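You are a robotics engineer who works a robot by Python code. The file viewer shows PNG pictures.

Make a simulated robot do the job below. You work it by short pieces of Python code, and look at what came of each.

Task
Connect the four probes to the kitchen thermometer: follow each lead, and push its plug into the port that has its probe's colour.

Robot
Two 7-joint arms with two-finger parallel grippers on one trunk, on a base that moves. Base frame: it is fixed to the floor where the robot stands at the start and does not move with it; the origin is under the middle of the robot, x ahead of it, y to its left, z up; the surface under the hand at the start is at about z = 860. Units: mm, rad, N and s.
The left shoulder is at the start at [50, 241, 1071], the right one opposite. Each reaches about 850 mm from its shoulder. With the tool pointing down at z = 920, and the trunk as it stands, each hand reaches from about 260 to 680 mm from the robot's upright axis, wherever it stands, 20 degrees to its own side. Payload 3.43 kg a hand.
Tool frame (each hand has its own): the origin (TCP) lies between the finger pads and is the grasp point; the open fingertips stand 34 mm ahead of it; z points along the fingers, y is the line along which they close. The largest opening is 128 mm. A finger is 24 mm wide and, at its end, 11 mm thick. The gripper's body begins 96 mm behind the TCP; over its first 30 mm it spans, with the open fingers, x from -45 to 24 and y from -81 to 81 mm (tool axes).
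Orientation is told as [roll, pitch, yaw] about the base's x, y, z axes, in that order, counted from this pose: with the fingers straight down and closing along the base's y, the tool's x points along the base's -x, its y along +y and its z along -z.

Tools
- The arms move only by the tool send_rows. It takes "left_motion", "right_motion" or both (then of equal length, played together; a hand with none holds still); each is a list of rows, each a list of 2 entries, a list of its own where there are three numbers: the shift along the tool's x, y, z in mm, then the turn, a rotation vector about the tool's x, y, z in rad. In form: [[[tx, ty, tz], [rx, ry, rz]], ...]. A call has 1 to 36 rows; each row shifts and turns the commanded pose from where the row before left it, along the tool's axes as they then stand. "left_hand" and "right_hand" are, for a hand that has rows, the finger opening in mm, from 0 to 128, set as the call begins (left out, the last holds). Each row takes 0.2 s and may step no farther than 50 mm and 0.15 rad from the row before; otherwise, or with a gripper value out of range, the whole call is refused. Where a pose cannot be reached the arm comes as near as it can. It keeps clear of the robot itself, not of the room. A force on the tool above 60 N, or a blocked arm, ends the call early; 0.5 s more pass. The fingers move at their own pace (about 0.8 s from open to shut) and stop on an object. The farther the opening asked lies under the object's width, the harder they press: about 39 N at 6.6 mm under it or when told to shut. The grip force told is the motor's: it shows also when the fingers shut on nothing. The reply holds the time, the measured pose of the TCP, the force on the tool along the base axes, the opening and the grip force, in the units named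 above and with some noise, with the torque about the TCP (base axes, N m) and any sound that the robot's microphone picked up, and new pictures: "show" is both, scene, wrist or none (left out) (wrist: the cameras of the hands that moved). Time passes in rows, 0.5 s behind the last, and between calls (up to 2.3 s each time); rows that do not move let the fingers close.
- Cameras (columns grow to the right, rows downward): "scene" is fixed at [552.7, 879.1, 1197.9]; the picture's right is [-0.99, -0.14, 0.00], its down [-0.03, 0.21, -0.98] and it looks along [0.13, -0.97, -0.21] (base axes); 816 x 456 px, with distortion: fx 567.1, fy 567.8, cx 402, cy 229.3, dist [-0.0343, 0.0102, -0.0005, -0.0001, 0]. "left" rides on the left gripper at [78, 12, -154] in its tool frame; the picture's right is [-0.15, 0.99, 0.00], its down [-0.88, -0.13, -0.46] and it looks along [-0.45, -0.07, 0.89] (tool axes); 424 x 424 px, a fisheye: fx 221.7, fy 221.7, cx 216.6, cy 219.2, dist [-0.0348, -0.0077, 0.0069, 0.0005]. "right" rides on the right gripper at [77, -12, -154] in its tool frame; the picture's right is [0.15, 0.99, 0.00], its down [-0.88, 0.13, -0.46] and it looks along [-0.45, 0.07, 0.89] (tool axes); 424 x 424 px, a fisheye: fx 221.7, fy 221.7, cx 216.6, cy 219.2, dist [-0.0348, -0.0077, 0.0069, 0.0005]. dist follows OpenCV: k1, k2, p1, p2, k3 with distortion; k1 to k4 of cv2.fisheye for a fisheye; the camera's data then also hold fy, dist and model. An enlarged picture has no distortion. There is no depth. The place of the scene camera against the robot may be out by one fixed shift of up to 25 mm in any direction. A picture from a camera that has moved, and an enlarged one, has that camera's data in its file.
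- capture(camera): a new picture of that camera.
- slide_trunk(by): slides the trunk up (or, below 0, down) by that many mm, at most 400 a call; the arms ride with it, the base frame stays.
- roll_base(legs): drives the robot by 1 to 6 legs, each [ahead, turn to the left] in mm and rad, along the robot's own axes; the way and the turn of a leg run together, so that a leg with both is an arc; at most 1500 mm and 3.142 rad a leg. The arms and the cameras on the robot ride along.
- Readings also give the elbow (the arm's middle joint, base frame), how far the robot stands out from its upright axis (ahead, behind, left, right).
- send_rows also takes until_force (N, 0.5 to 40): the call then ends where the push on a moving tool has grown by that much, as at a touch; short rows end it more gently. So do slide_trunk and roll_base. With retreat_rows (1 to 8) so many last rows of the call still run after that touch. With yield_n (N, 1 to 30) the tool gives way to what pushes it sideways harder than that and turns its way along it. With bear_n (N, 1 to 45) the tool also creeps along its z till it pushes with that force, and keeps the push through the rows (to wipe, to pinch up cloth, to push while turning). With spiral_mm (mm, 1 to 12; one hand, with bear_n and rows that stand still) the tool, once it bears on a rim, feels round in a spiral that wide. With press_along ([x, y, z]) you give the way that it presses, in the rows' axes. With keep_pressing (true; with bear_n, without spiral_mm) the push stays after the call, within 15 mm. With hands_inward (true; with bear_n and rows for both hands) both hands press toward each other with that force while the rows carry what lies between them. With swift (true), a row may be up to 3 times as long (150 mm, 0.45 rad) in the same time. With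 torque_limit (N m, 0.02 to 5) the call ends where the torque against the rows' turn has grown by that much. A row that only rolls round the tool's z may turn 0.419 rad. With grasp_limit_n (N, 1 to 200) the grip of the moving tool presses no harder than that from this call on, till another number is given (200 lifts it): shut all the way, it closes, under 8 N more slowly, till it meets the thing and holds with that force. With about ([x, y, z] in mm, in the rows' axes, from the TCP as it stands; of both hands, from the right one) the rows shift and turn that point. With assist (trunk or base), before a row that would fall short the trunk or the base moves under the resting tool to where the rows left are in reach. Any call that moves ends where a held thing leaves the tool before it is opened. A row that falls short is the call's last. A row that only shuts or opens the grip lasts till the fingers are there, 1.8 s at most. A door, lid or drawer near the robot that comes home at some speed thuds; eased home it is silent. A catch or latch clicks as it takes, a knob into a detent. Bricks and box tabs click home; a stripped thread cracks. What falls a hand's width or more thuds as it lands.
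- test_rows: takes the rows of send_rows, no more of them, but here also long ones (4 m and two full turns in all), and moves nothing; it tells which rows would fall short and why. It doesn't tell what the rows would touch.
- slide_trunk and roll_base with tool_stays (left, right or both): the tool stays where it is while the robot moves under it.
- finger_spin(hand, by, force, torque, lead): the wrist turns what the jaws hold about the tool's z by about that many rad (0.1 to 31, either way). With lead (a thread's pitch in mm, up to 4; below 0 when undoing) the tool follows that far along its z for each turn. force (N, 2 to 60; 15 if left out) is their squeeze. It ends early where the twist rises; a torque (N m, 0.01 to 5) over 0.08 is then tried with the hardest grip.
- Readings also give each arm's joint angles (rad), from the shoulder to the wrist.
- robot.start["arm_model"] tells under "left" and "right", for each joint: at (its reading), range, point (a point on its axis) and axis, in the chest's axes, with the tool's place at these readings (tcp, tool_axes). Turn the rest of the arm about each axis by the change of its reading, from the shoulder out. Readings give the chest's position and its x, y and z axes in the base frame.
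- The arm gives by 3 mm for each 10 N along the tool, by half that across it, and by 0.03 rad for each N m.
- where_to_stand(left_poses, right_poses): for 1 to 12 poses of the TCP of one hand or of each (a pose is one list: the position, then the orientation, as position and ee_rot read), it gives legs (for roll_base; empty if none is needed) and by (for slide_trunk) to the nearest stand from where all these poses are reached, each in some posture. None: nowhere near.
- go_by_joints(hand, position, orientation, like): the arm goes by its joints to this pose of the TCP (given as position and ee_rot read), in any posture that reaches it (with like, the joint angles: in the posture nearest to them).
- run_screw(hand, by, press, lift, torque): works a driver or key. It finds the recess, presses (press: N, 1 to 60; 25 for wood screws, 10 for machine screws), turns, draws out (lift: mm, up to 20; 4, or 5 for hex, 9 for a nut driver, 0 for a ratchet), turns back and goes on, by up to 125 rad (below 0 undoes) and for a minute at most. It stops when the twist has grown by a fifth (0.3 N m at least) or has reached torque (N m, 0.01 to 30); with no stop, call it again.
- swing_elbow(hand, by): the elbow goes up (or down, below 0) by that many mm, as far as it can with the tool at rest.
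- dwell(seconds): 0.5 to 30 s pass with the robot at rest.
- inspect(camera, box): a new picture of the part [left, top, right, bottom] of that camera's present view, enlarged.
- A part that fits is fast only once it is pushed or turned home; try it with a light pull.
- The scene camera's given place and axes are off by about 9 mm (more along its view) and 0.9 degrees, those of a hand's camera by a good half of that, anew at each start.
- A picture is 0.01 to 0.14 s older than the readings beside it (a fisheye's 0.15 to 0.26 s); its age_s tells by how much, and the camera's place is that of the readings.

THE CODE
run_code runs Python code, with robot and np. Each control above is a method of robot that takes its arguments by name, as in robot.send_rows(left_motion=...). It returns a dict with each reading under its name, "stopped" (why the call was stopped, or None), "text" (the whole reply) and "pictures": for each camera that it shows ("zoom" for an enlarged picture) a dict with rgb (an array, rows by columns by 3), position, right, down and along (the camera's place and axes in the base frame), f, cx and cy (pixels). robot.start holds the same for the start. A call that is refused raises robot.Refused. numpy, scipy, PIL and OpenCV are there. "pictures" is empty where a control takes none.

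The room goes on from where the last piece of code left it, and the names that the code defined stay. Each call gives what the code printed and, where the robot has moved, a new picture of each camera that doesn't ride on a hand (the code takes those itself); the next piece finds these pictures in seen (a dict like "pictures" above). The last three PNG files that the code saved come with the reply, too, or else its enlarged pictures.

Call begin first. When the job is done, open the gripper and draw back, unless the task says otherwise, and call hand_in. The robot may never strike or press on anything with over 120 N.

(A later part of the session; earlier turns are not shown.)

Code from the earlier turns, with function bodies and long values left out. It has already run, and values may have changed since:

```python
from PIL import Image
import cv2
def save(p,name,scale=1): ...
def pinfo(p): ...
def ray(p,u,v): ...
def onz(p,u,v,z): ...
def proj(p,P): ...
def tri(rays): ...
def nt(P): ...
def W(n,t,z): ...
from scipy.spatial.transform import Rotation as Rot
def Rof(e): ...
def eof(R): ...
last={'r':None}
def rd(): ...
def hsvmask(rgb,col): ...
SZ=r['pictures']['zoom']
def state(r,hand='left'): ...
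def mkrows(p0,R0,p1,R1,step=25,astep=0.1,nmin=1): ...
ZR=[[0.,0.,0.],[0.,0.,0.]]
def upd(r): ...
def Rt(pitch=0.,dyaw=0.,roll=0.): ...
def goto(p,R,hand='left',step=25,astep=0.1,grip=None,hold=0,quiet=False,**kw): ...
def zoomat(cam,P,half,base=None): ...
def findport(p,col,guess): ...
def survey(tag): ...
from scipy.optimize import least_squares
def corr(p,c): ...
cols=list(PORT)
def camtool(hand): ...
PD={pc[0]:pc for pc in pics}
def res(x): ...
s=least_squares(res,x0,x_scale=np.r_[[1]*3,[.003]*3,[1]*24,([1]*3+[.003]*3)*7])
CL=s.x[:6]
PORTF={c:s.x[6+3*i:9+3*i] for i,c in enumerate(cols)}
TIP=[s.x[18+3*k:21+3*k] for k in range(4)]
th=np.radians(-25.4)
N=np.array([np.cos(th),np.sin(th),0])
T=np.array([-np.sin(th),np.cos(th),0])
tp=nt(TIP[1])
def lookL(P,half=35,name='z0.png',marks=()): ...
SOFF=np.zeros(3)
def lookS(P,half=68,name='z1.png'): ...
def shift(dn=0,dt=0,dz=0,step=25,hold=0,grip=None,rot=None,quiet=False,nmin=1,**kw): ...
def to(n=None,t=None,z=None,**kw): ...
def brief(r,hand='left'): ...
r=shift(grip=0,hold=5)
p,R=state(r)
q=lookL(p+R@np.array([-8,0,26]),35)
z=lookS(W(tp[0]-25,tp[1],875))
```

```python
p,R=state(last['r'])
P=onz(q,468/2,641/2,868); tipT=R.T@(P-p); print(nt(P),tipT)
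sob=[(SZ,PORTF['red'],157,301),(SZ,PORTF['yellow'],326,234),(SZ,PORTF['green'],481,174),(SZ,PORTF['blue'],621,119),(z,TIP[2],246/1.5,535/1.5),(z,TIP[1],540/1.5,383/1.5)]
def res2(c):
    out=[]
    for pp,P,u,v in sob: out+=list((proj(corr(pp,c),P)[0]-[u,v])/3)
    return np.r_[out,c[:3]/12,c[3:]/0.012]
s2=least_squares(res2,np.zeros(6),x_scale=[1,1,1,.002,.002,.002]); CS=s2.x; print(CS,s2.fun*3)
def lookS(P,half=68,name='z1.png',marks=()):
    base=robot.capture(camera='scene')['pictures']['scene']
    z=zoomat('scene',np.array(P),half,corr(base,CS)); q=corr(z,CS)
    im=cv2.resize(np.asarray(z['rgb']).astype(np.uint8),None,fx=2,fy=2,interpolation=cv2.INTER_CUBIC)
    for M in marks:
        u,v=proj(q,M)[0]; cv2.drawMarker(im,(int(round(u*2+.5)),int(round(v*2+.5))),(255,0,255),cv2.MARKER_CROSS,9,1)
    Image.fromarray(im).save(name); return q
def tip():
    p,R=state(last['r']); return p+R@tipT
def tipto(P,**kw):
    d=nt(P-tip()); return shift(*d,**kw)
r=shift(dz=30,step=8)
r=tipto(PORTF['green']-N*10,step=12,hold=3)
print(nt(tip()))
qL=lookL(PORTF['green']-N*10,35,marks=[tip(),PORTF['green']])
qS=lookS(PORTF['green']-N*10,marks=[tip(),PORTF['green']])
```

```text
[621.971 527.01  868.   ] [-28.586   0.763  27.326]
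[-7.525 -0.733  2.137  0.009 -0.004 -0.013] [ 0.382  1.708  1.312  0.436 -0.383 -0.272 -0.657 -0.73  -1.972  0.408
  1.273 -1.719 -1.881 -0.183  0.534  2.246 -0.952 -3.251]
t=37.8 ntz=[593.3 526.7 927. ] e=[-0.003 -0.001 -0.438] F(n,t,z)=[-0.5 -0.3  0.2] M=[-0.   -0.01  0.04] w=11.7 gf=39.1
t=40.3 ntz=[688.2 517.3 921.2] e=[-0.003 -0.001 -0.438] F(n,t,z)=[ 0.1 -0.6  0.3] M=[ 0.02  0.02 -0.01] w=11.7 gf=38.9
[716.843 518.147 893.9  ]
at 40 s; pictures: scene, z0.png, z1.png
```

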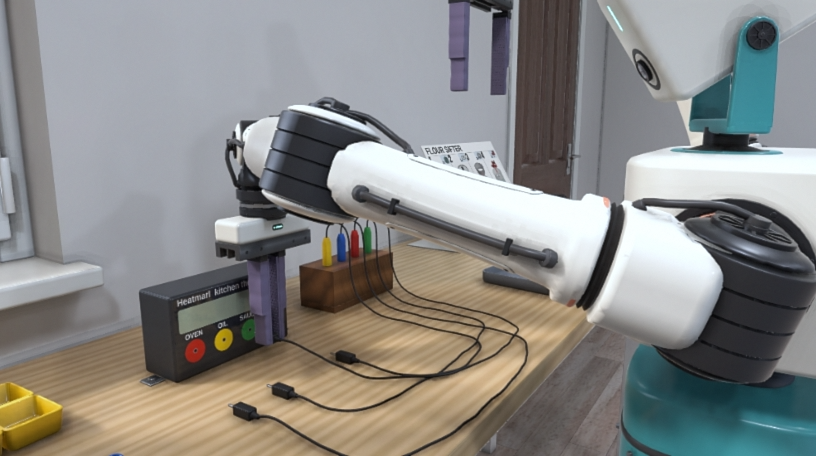

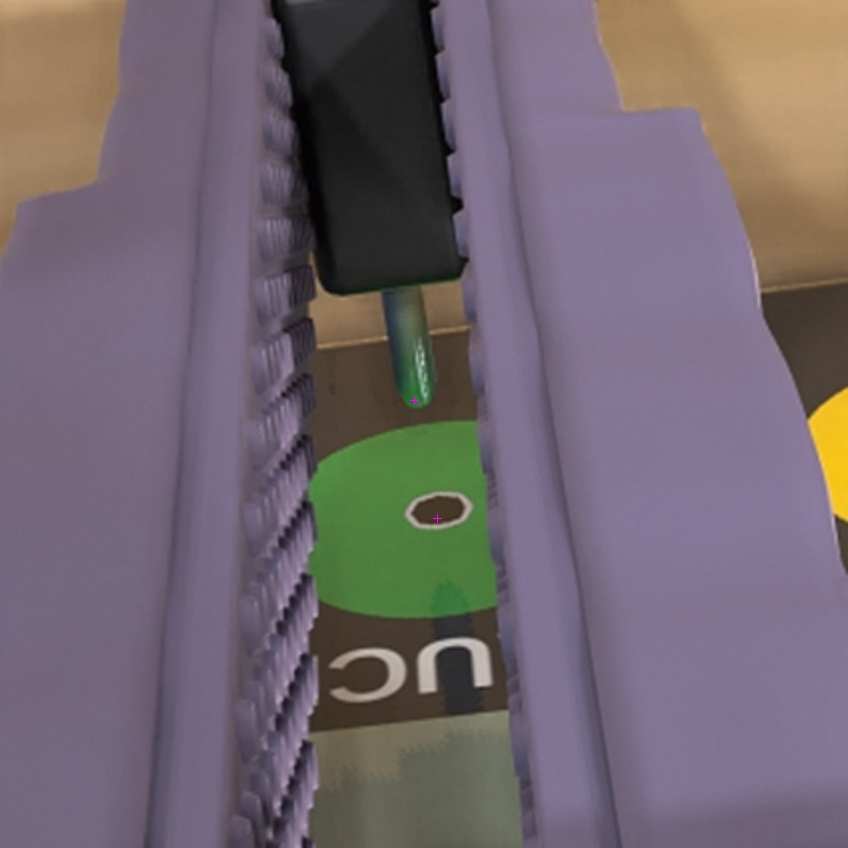

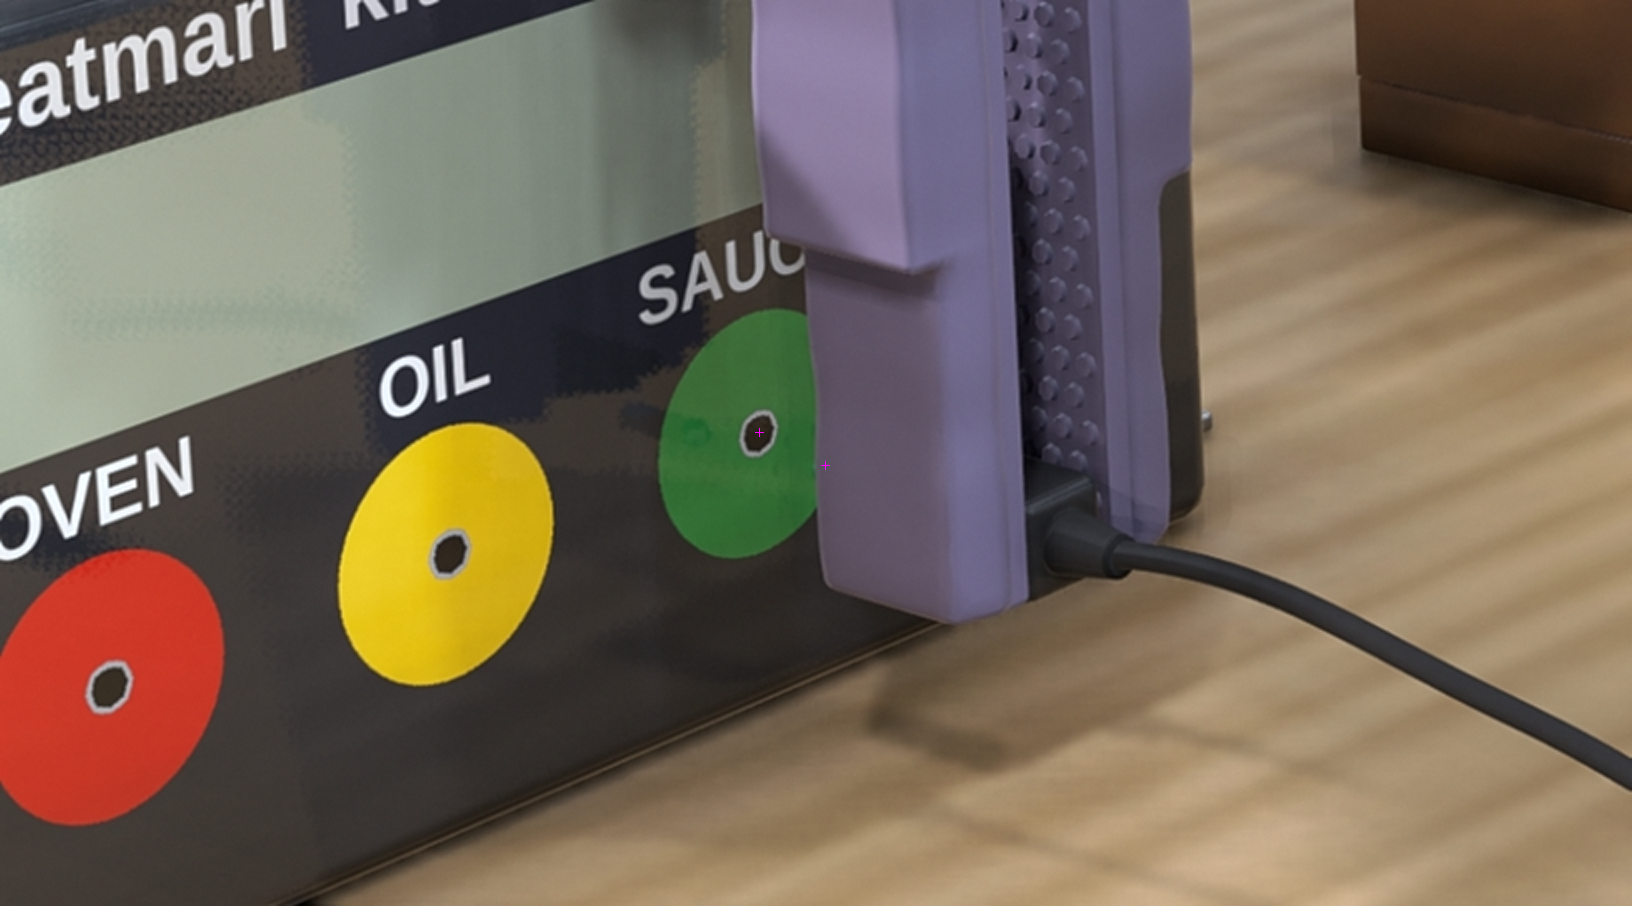

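```python
def h2(u): return (u-0.5)/2
Pt,e1=tri([ray(qL,h2(417),h2(406)),ray(qS,h2(814),h2(465))]); Pp,e2=tri([ray(qL,h2(439),h2(510)),ray(qS,h2(758),h2(433))])
print(nt(Pt),e1,nt(Pp),e2,nt(Pp-Pt))
d=nt(Pp-Pt)
r=shift(d[0]-3.5,d[1],d[2],step=3,hold=3)
qL=lookL(PORTF['green']-N*5,35)
qS=lookS(PORTF['green']-N*10)
```

```text
[717.926 518.485 893.629] [0.30658773935447187, 0.30658773935432976] [726.975 519.103 895.837] [0.21865535833953437, 0.21865535833928196] [9.049 0.618 2.208]
t=41.6 ntz=[693.7 518.6 924.7] e=[-0.002 -0.003 -0.438] F(n,t,z)=[-0.5 -0.4 -1.2] M=[ 0.    0.02 -0.03] w=11.7 gf=39.2
at 42 s; pictures: scene, z0.png, z1.png
```

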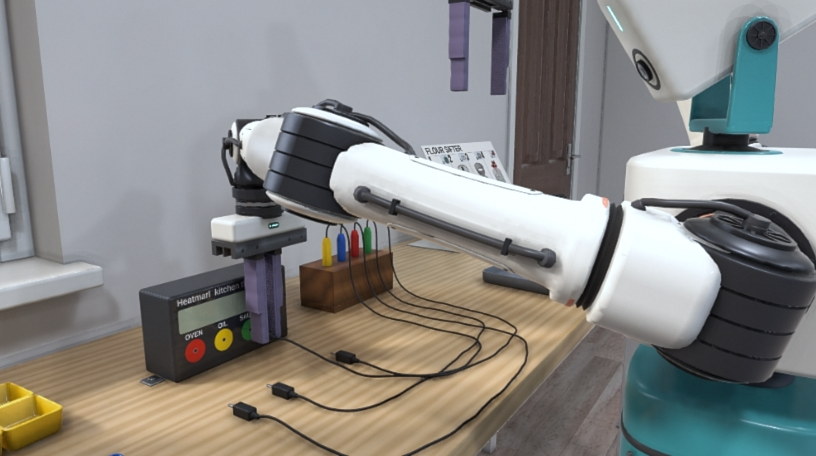

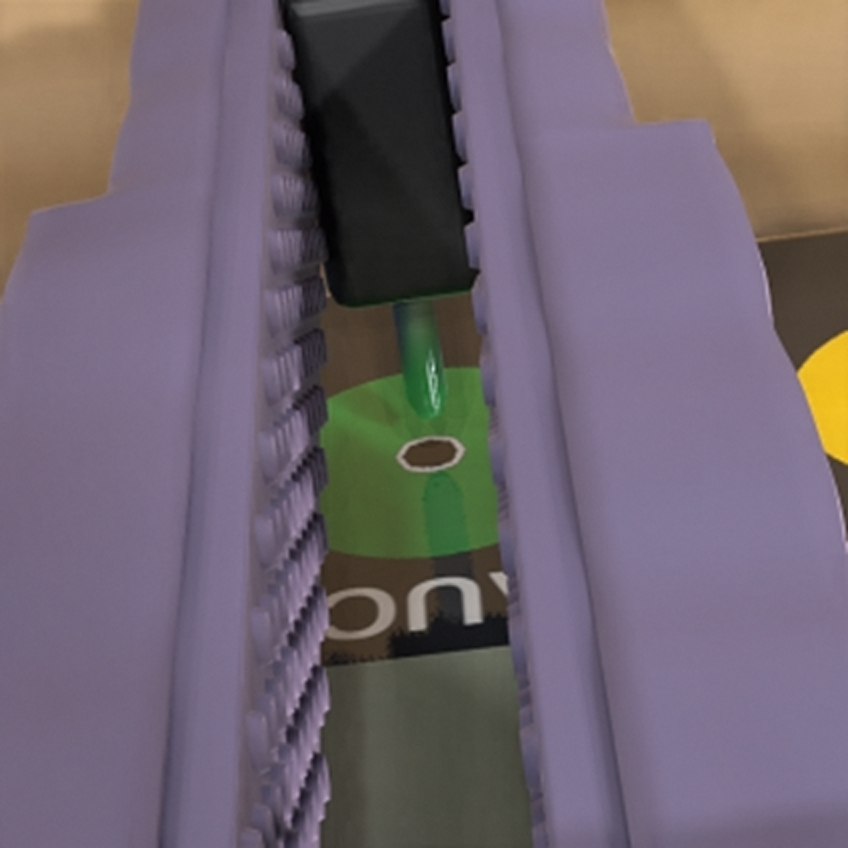

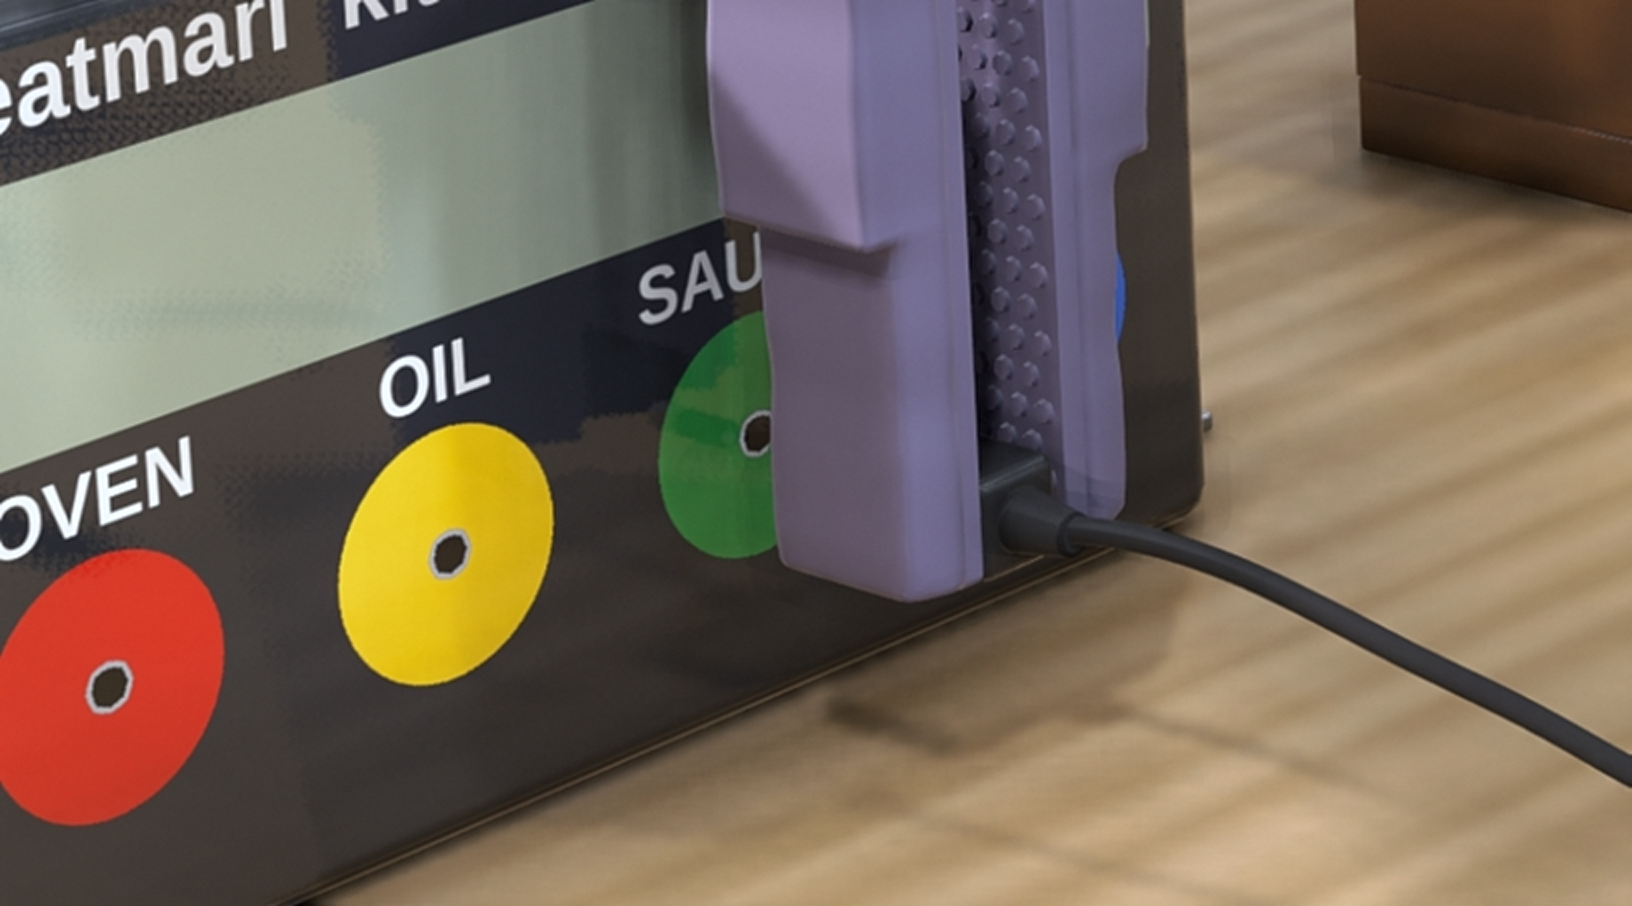

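```python
Pt,e1=tri([ray(qL,h2(428),h2(416)),ray(qS,h2(770),h2(446))]); Pp,e2=tri([ray(qL,h2(431),h2(454)),ray(qS,h2(758),h2(433))])
print(nt(Pt),e1,nt(Pp),e2,nt(Pp-Pt))
def mirror_fit(q,tipuv,refuv,portuv,nface=727.0):
    o,d=ray(q,*map(h2,portuv)); Pp=o+d*(nface-o@N)/(d@N)
    o1,d1=ray(q,*map(h2,tipuv)); o2,d2=ray(q,*map(h2,refuv))
    o2=o2+2*(nface-o2@N)*N; d2=d2-2*(d2@N)*N
    Pt,e=tri([(o1,d1),(o2,d2)]); return nt(Pp-Pt),e
print(mirror_fit(qL,(428,417),(440,471),(431,454)))
r=upd(robot.dwell(seconds=0.5)); brief(r); print(r['chest position'],r['left_joint angles'])
qL=lookL(PORTF['green']-N*3,20)
```

```text
[723.603 519.584 894.917] [0.7828605752304186, 0.7828605752302042] [726.458 519.237 895.908] [0.47688705942814164, 0.4768870594279047] [ 2.855 -0.347  0.991]
(array([ 2.751, -0.309,  1.538]), [0.17373989508326212, 0.17373989508335774])
t=42.1 ntz=[693.8 518.6 924.9] e=[-0.004 -0.001 -0.436] F(n,t,z)=[0.1 0.5 0.2] M=[0.   0.01 0.03] w=11.7 gf=38.2
[247.8, 292.3, 1070.1] [1.854, 0.26, -1.843, 0.929, 1.908, -1.578, 0.625]
at 42 s; pictures: scene, z0.png
```

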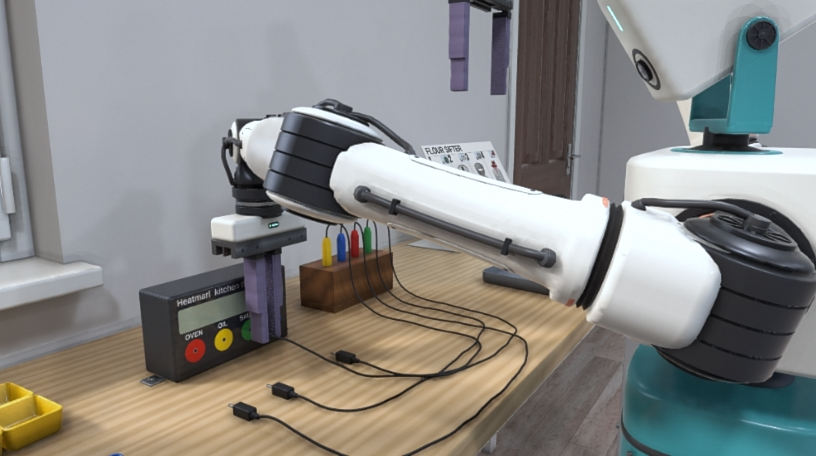

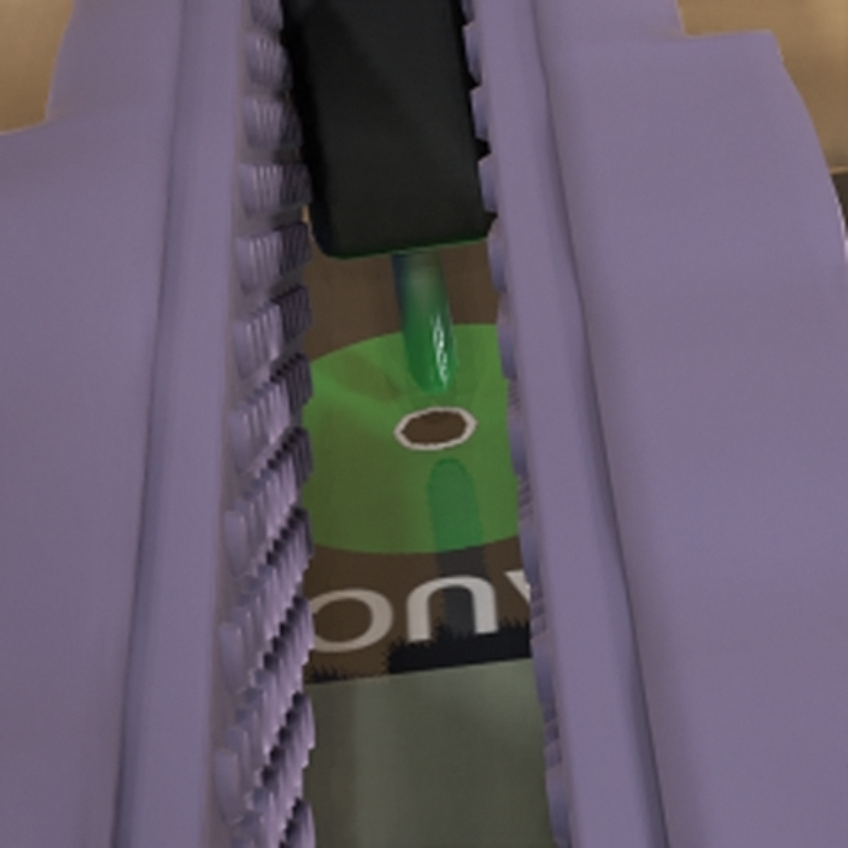

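```python
print(mirror_fit(qL,(436,395),(449,458),(435,429)))
r=shift(1.0,-0.5,0.2,hold=2)
r=shift(8,0,0,step=1,until_force=6)
qL=lookL(PORTF['green']-N*8,30)
qS=lookS(PORTF['green']-N*10)
```

```text
(array([ 2.64 , -0.541,  0.191]), [0.1335032438242293, 0.13350324382420498])
t=42.8 ntz=[696.4 516.7 923.4] e=[-0.004 -0.001 -0.436] F(n,t,z)=[ 0.2 -0.   0. ] M=[-0.01 -0.04  0.01] w=11.7 gf=38.6
t=44.6 ntz=[700.1 517.  924.4] e=[-0.002 -0.003 -0.436] F(n,t,z)=[-0.4  0.2  1.1] M=[ 0.06 -0.05  0.01] w=11.7 gf=38.7
    ["stopped in row 6 (left hand): the force on the tool changed by as much as was asked; the commanded pose now lies on the row's line, as far along as the tool got"]
at 45 s; pictures: scene, z0.png, z1.png
```

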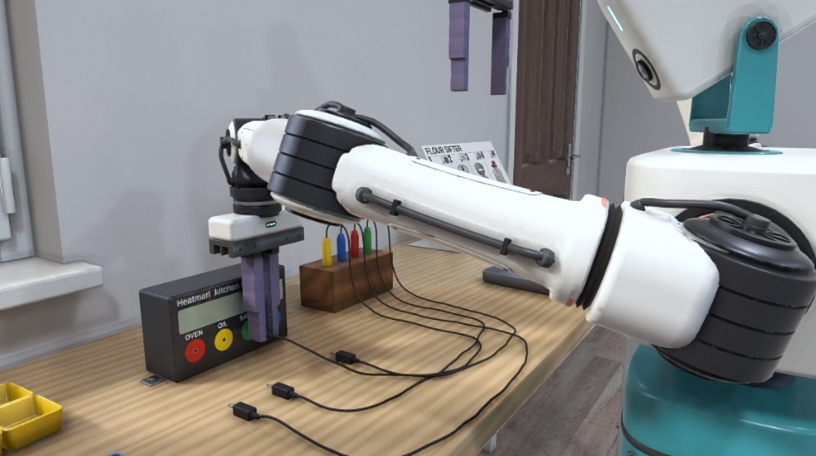

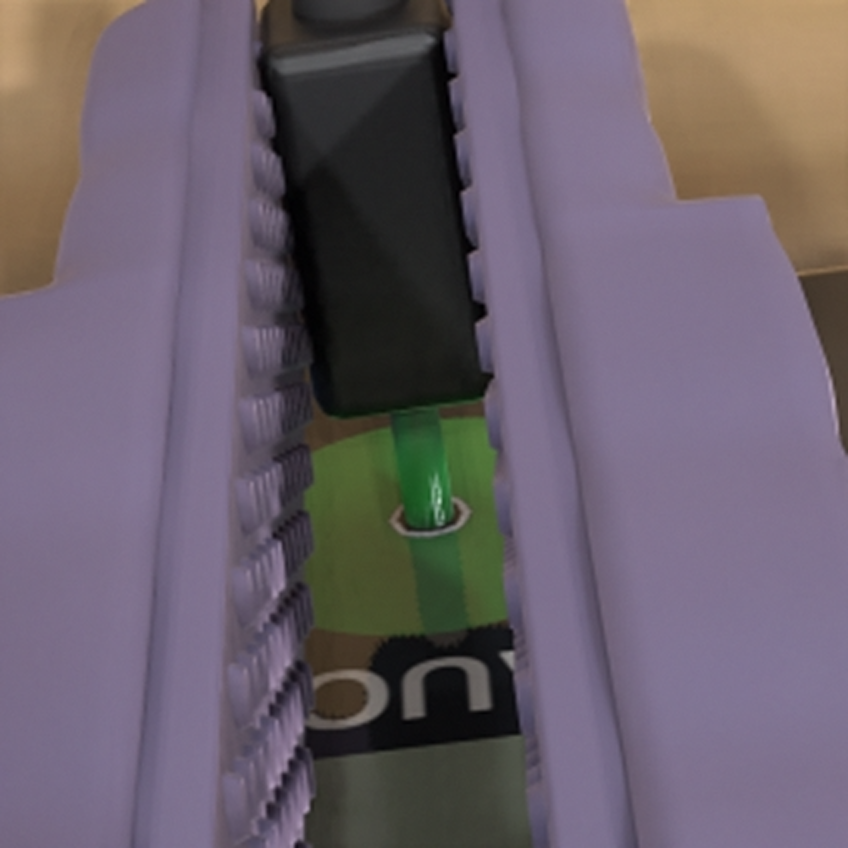

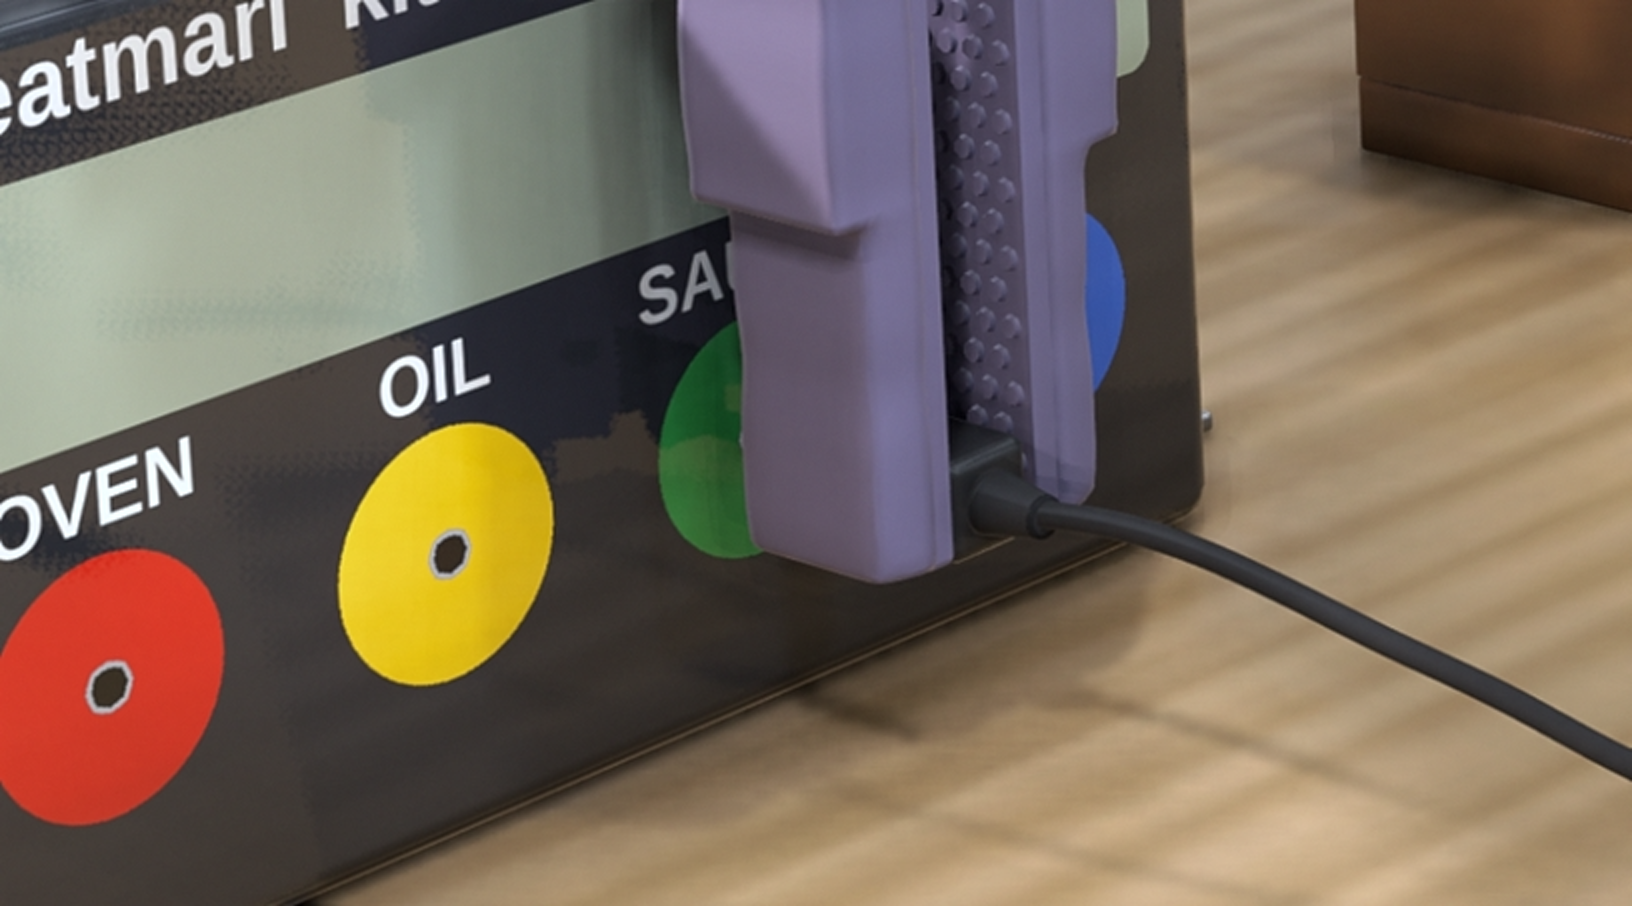

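```python
r=shift(14,0,0,step=0.7,until_force=15)
qL=lookL(PORTF['green']-N*8,30)
qS=lookS(PORTF['green']-N*10)
```

```text
t=48.9 ntz=[708.4 517.6 925.1] e=[ 0.001  0.009 -0.436] F(n,t,z)=[-8.9  2.   2.6] M=[0.05 0.18 0.04] w=11.7 gf=38.7
at 49 s; pictures: scene, z0.png, z1.png
```

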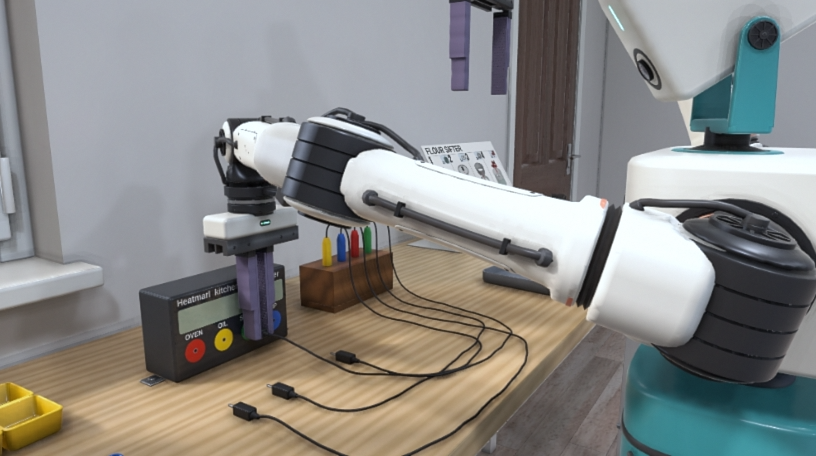

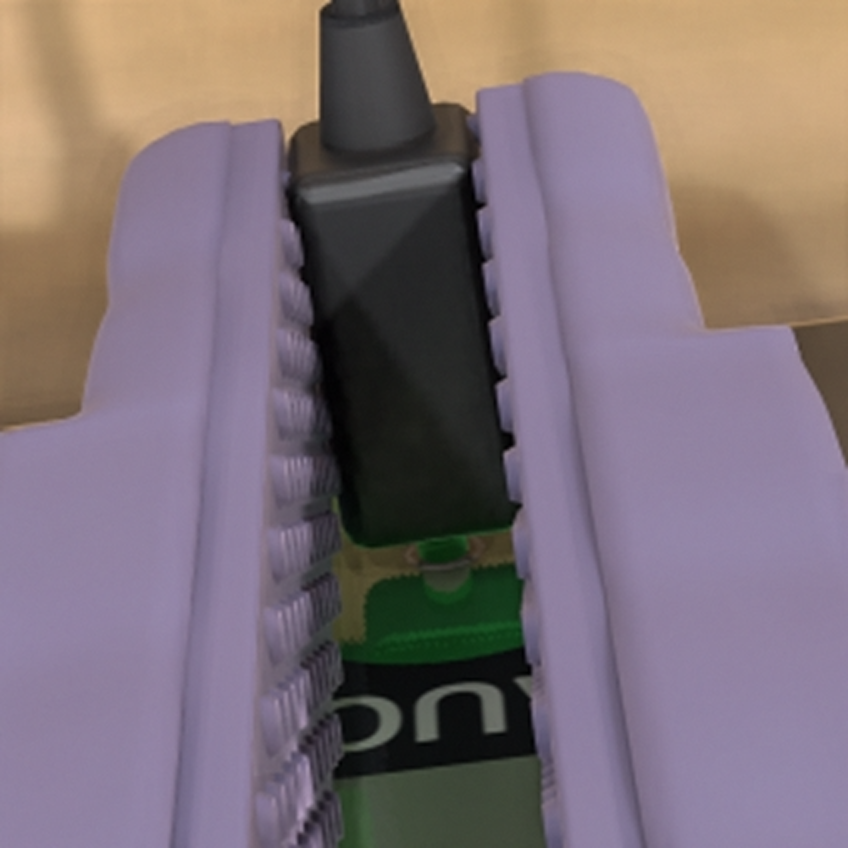

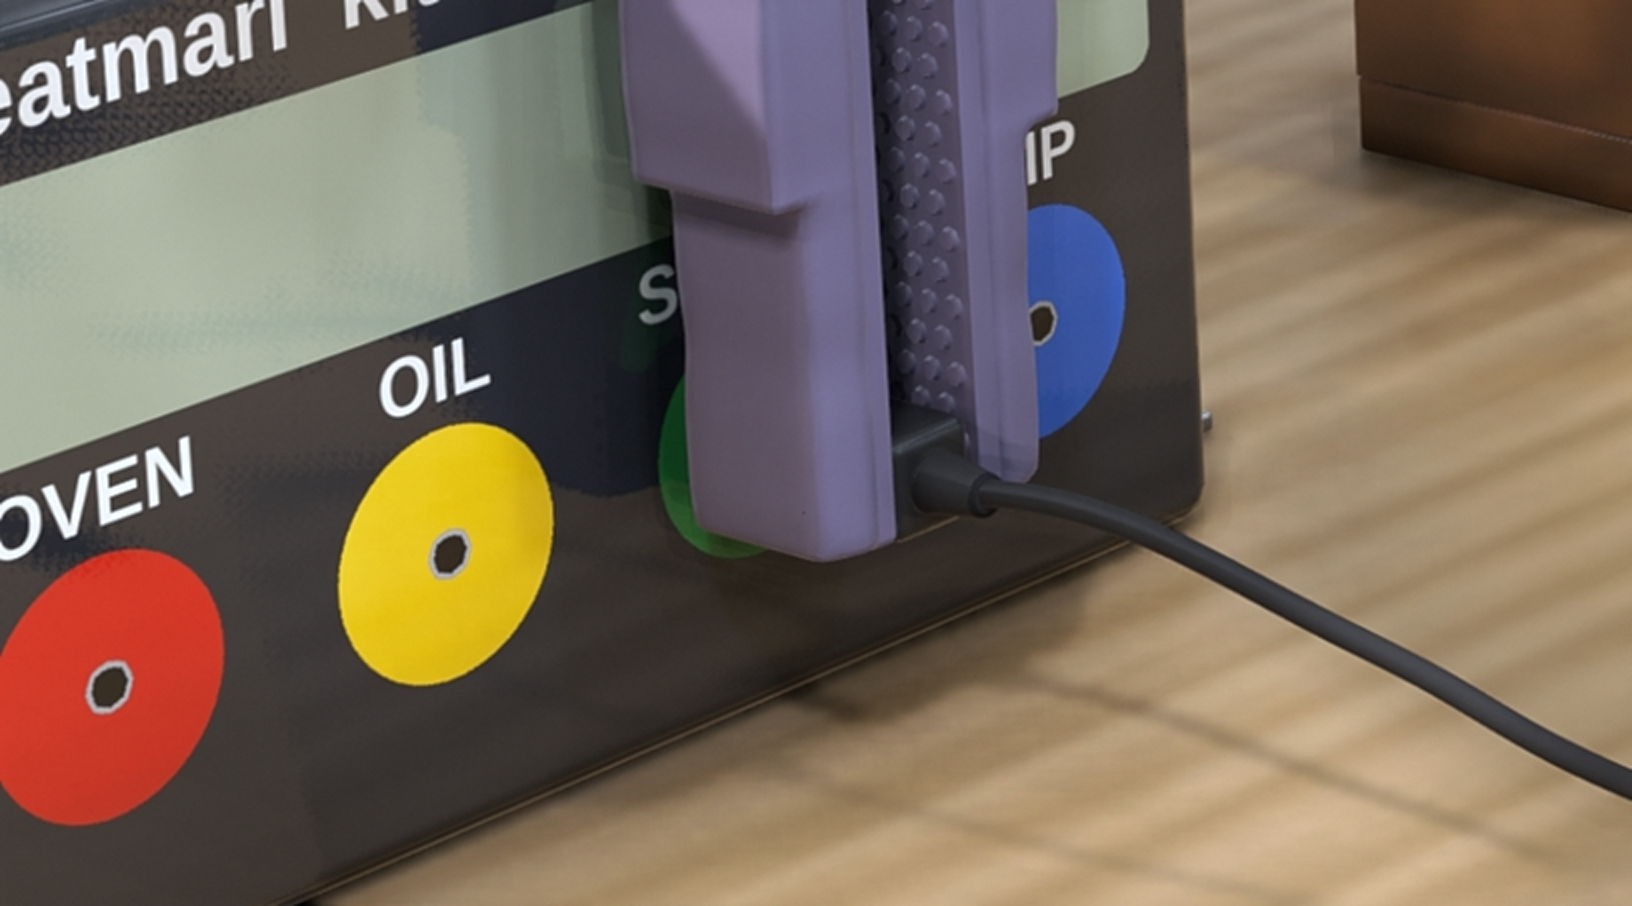

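```python
r=shift(10,0,0,step=0.6,until_force=10)
qL=lookL(PORTF['green']-N*8,30)
```

```text
t=51.8 ntz=[712.3 517.5 925. ] e=[-0.001  0.013 -0.44 ] F(n,t,z)=[-3.1  1.7  3. ] M=[0.04 0.08 0.04] w=11.7 gf=39.0
    ['heard: snap', "stopped in row 12 (left hand): the force on the tool changed by as much as was asked; the commanded pose now lies on the row's line, as far along as the tool got"]
at 52 s; pictures: scene, z0.png
```

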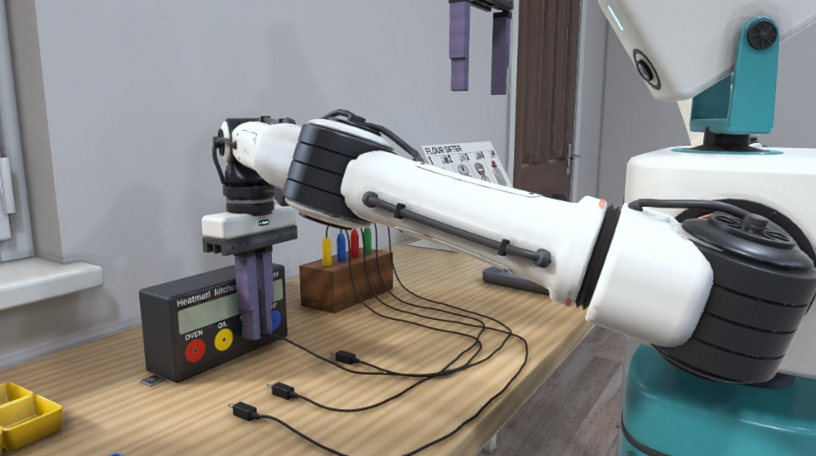

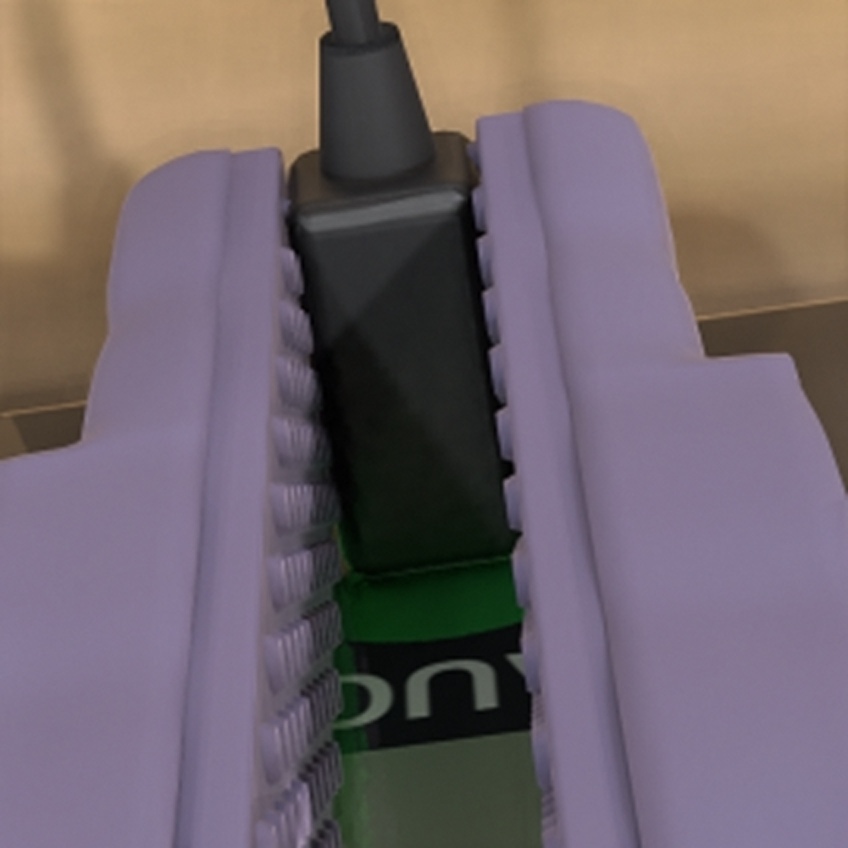

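```python
r=shift(-2.0,0,0,step=0.4,until_force=5,hold=0)
r=shift(6,0,0,step=0.5,until_force=14)
r=shift(grip=30,hold=5)
r=shift(-6,0,0,step=3)
r=shift(0,0,45,step=12,hold=1)
qS=lookS(PORTF['green']-N*20)
```

```text
t=52.9 ntz=[712.  517.4 924.7] e=[-0.001 -0.001 -0.438] F(n,t,z)=[-2.9  1.3  2.5] M=[0.05 0.   0.  ] w=11.7 gf=39.2
t=55.7 ntz=[712.4 517.5 925. ] e=[ 0.001  0.015 -0.441] F(n,t,z)=[-13.4   1.4   3.1] M=[-0.01  0.21  0.02] w=11.7 gf=39.1
t=58.5 ntz=[712.3 517.5 925. ] e=[ 0.002  0.013 -0.441] F(n,t,z)=[0.6 0.5 0.6] M=[-0.04 -0.02  0.01] w=29.6 gf=0.0
t=59.6 ntz=[712.  518.3 923.4] e=[-0.001 -0.001 -0.442] F(n,t,z)=[-0.2  0.   0.6] M=[-0.02 -0.02  0.02] w=29.6 gf=0.1
t=60.9 ntz=[710.8 516.9 968.3] e=[-0.001 -0.001 -0.444] F(n,t,z)=[-0.9  0.5  0.2] M=[-0.01 -0.04 -0.02] w=29.6 gf=0.0
at 61 s; pictures: scene, z1.png
```

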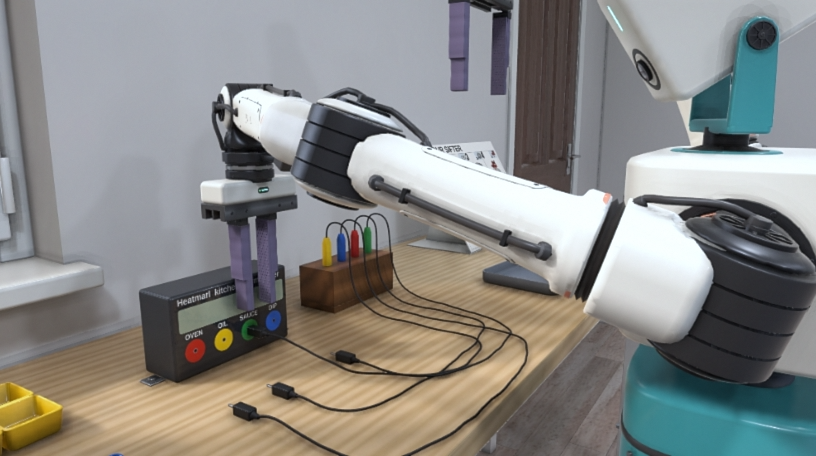

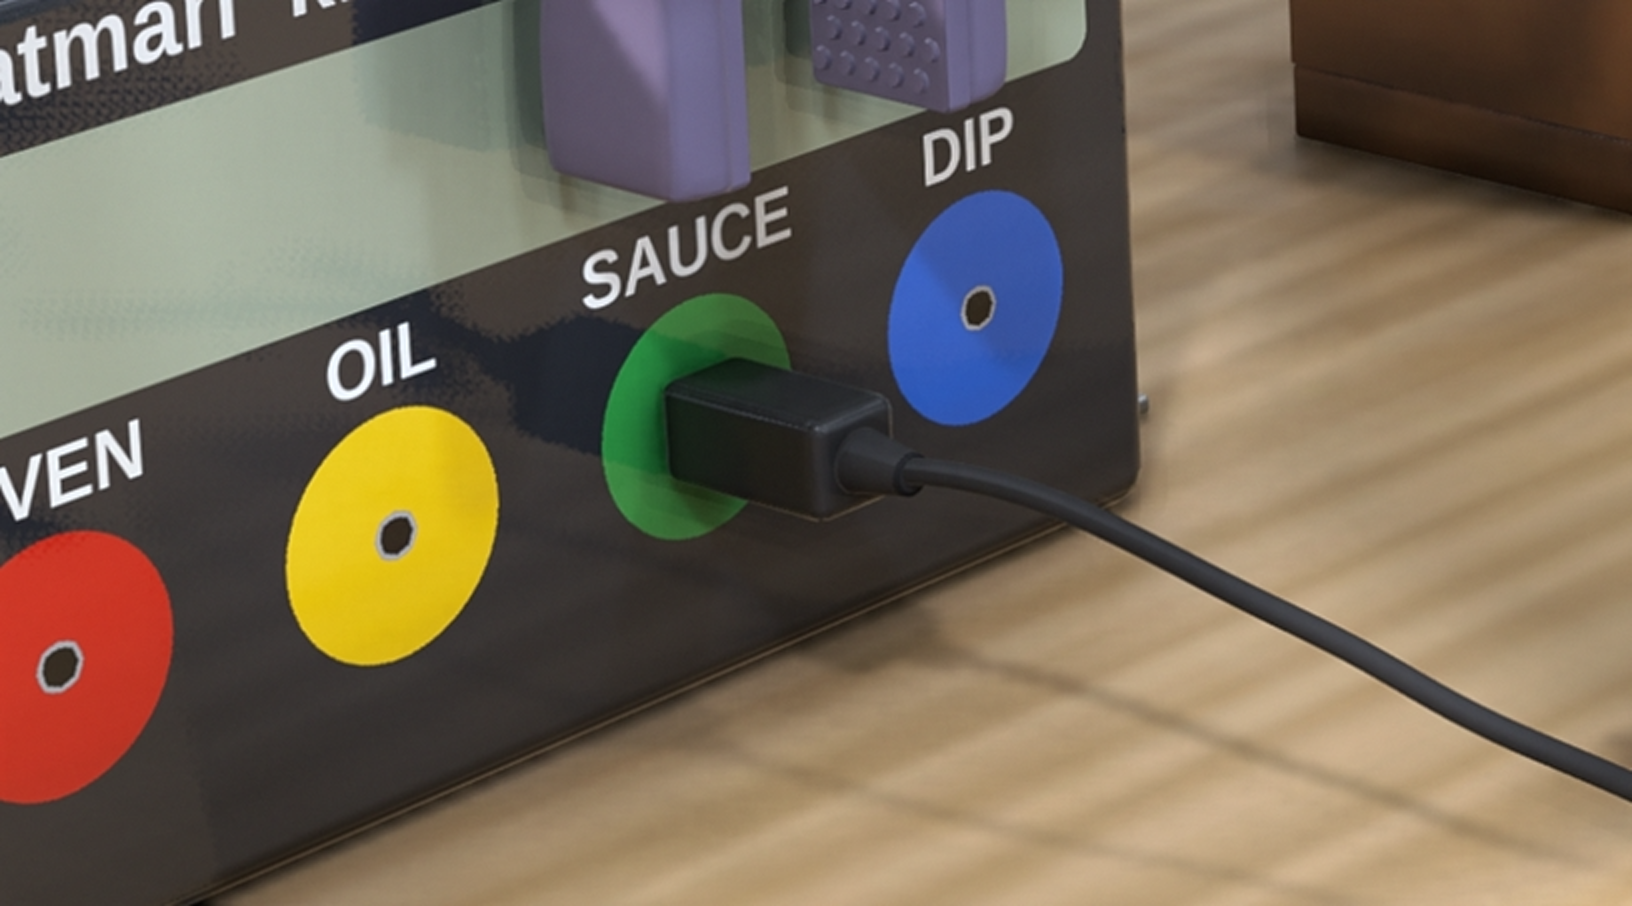

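```python
r=shift(-15,0,10,step=10)
r=to(593.5,585.8,965,step=25,grip=40)
r=to(593.5,585.8,930,step=15,hold=3)
Lc=robot.capture(camera='left')['pictures']['left']; save(Lc,'l.png',2)
q=lookL(W(600,585.6,875),40,marks=[TIP[2],W(593.5,585.6,875)])
```

```text
t=61.6 ntz=[694.6 516.7 979.8] e=[-0.001 -0.003 -0.442] F(n,t,z)=[ 0.4 -0.1  1. ] M=[0.01 0.02 0.01] w=29.6 gf=0.0
t=63.1 ntz=[594.2 587.  963.7] e=[-0.003 -0.005 -0.443] F(n,t,z)=[ 0.2 -1.  -0.3] M=[-0.01  0.    0.  ] w=39.9 gf=0.1
t=64.3 ntz=[595.1 585.1 929.8] e=[-0.002 -0.002 -0.441] F(n,t,z)=[-0.  -0.2  0.5] M=[ 0.01 -0.02 -0.02] w=39.9 gf=0.1
at 64 s; pictures: scene, l.png, z0.png
```

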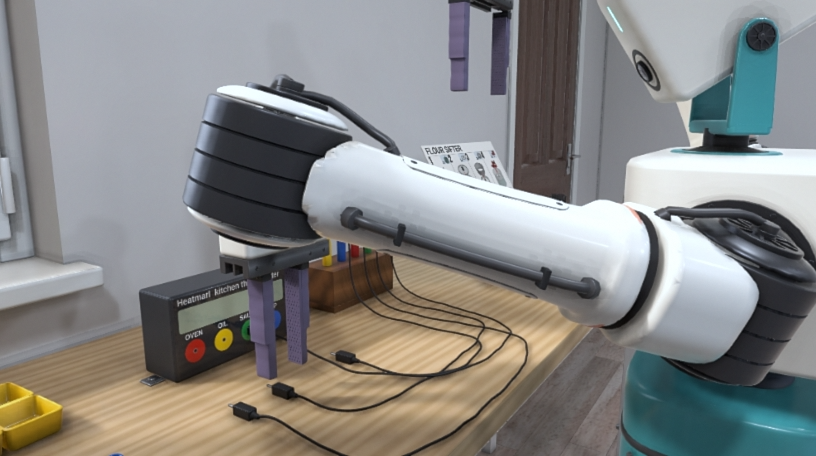

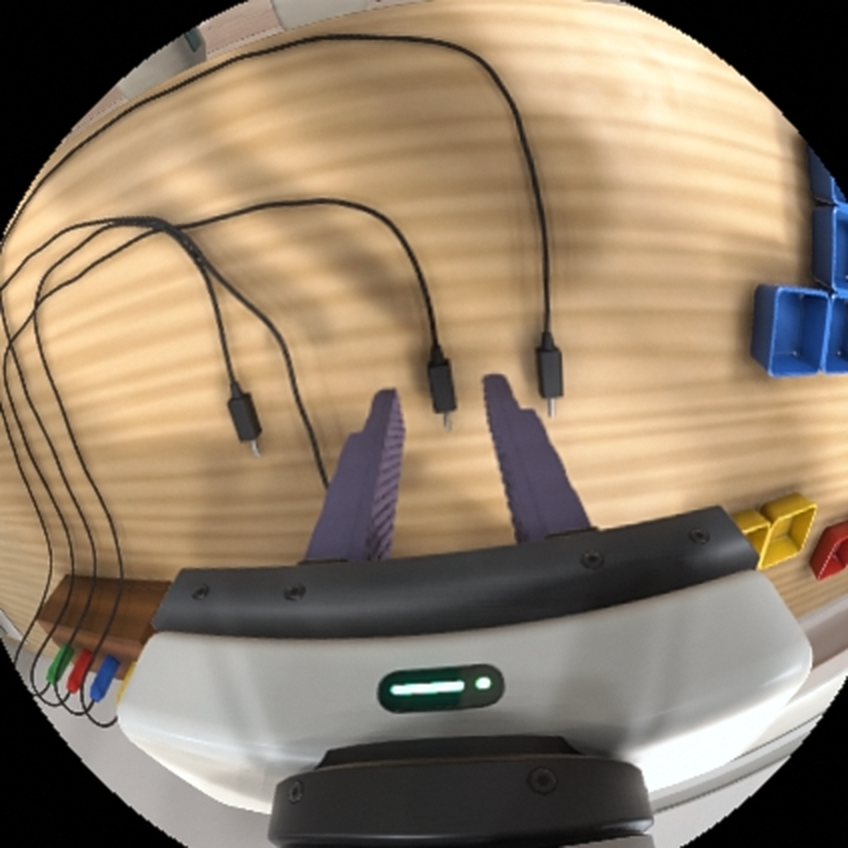

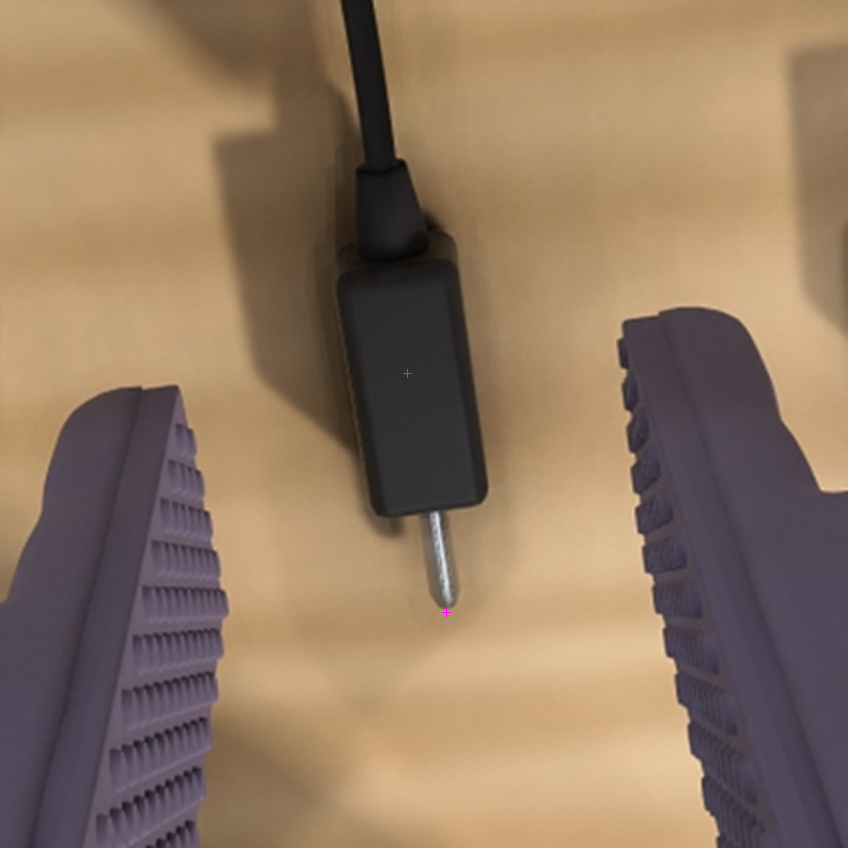

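```python
r=to(592.8,585.6,903,step=10,hold=2)
r=to(592.8,585.6,896,step=1.5,until_force=3)
r=shift(grip=20,hold=2)
r=shift(grip=0,hold=4)
p,R=state(r)
q=lookL(p+R@np.array([-8,0,26]),35)
qS=lookS(W(600,585,875))
```

```text
t=65.4 ntz=[591.  586.6 902.3] e=[-0.002 -0.002 -0.441] F(n,t,z)=[-0.4 -0.4 -0.4] M=[ 0.   -0.01  0.02] w=39.9 gf=0.1
t=66.8 ntz=[593.1 585.9 897.3] e=[-0.002 -0.002 -0.441] F(n,t,z)=[0.  0.2 0.6] M=[-0.01  0.   -0.03] w=39.9 gf=0.0
t=68.0 ntz=[593.1 585.9 897.2] e=[-0.002 -0.002 -0.441] F(n,t,z)=[-0.1 -0.   1.8] M=[0.01 0.   0.  ] w=19.6 gf=0.0
t=69.6 ntz=[593.5 585.7 897.2] e=[-0.002 -0.002 -0.441] F(n,t,z)=[ 0.8  0.  -0.6] M=[ 0.01 -0.   -0.02] w=11.7 gf=39.6
at 70 s; pictures: scene, z0.png, z1.png
```

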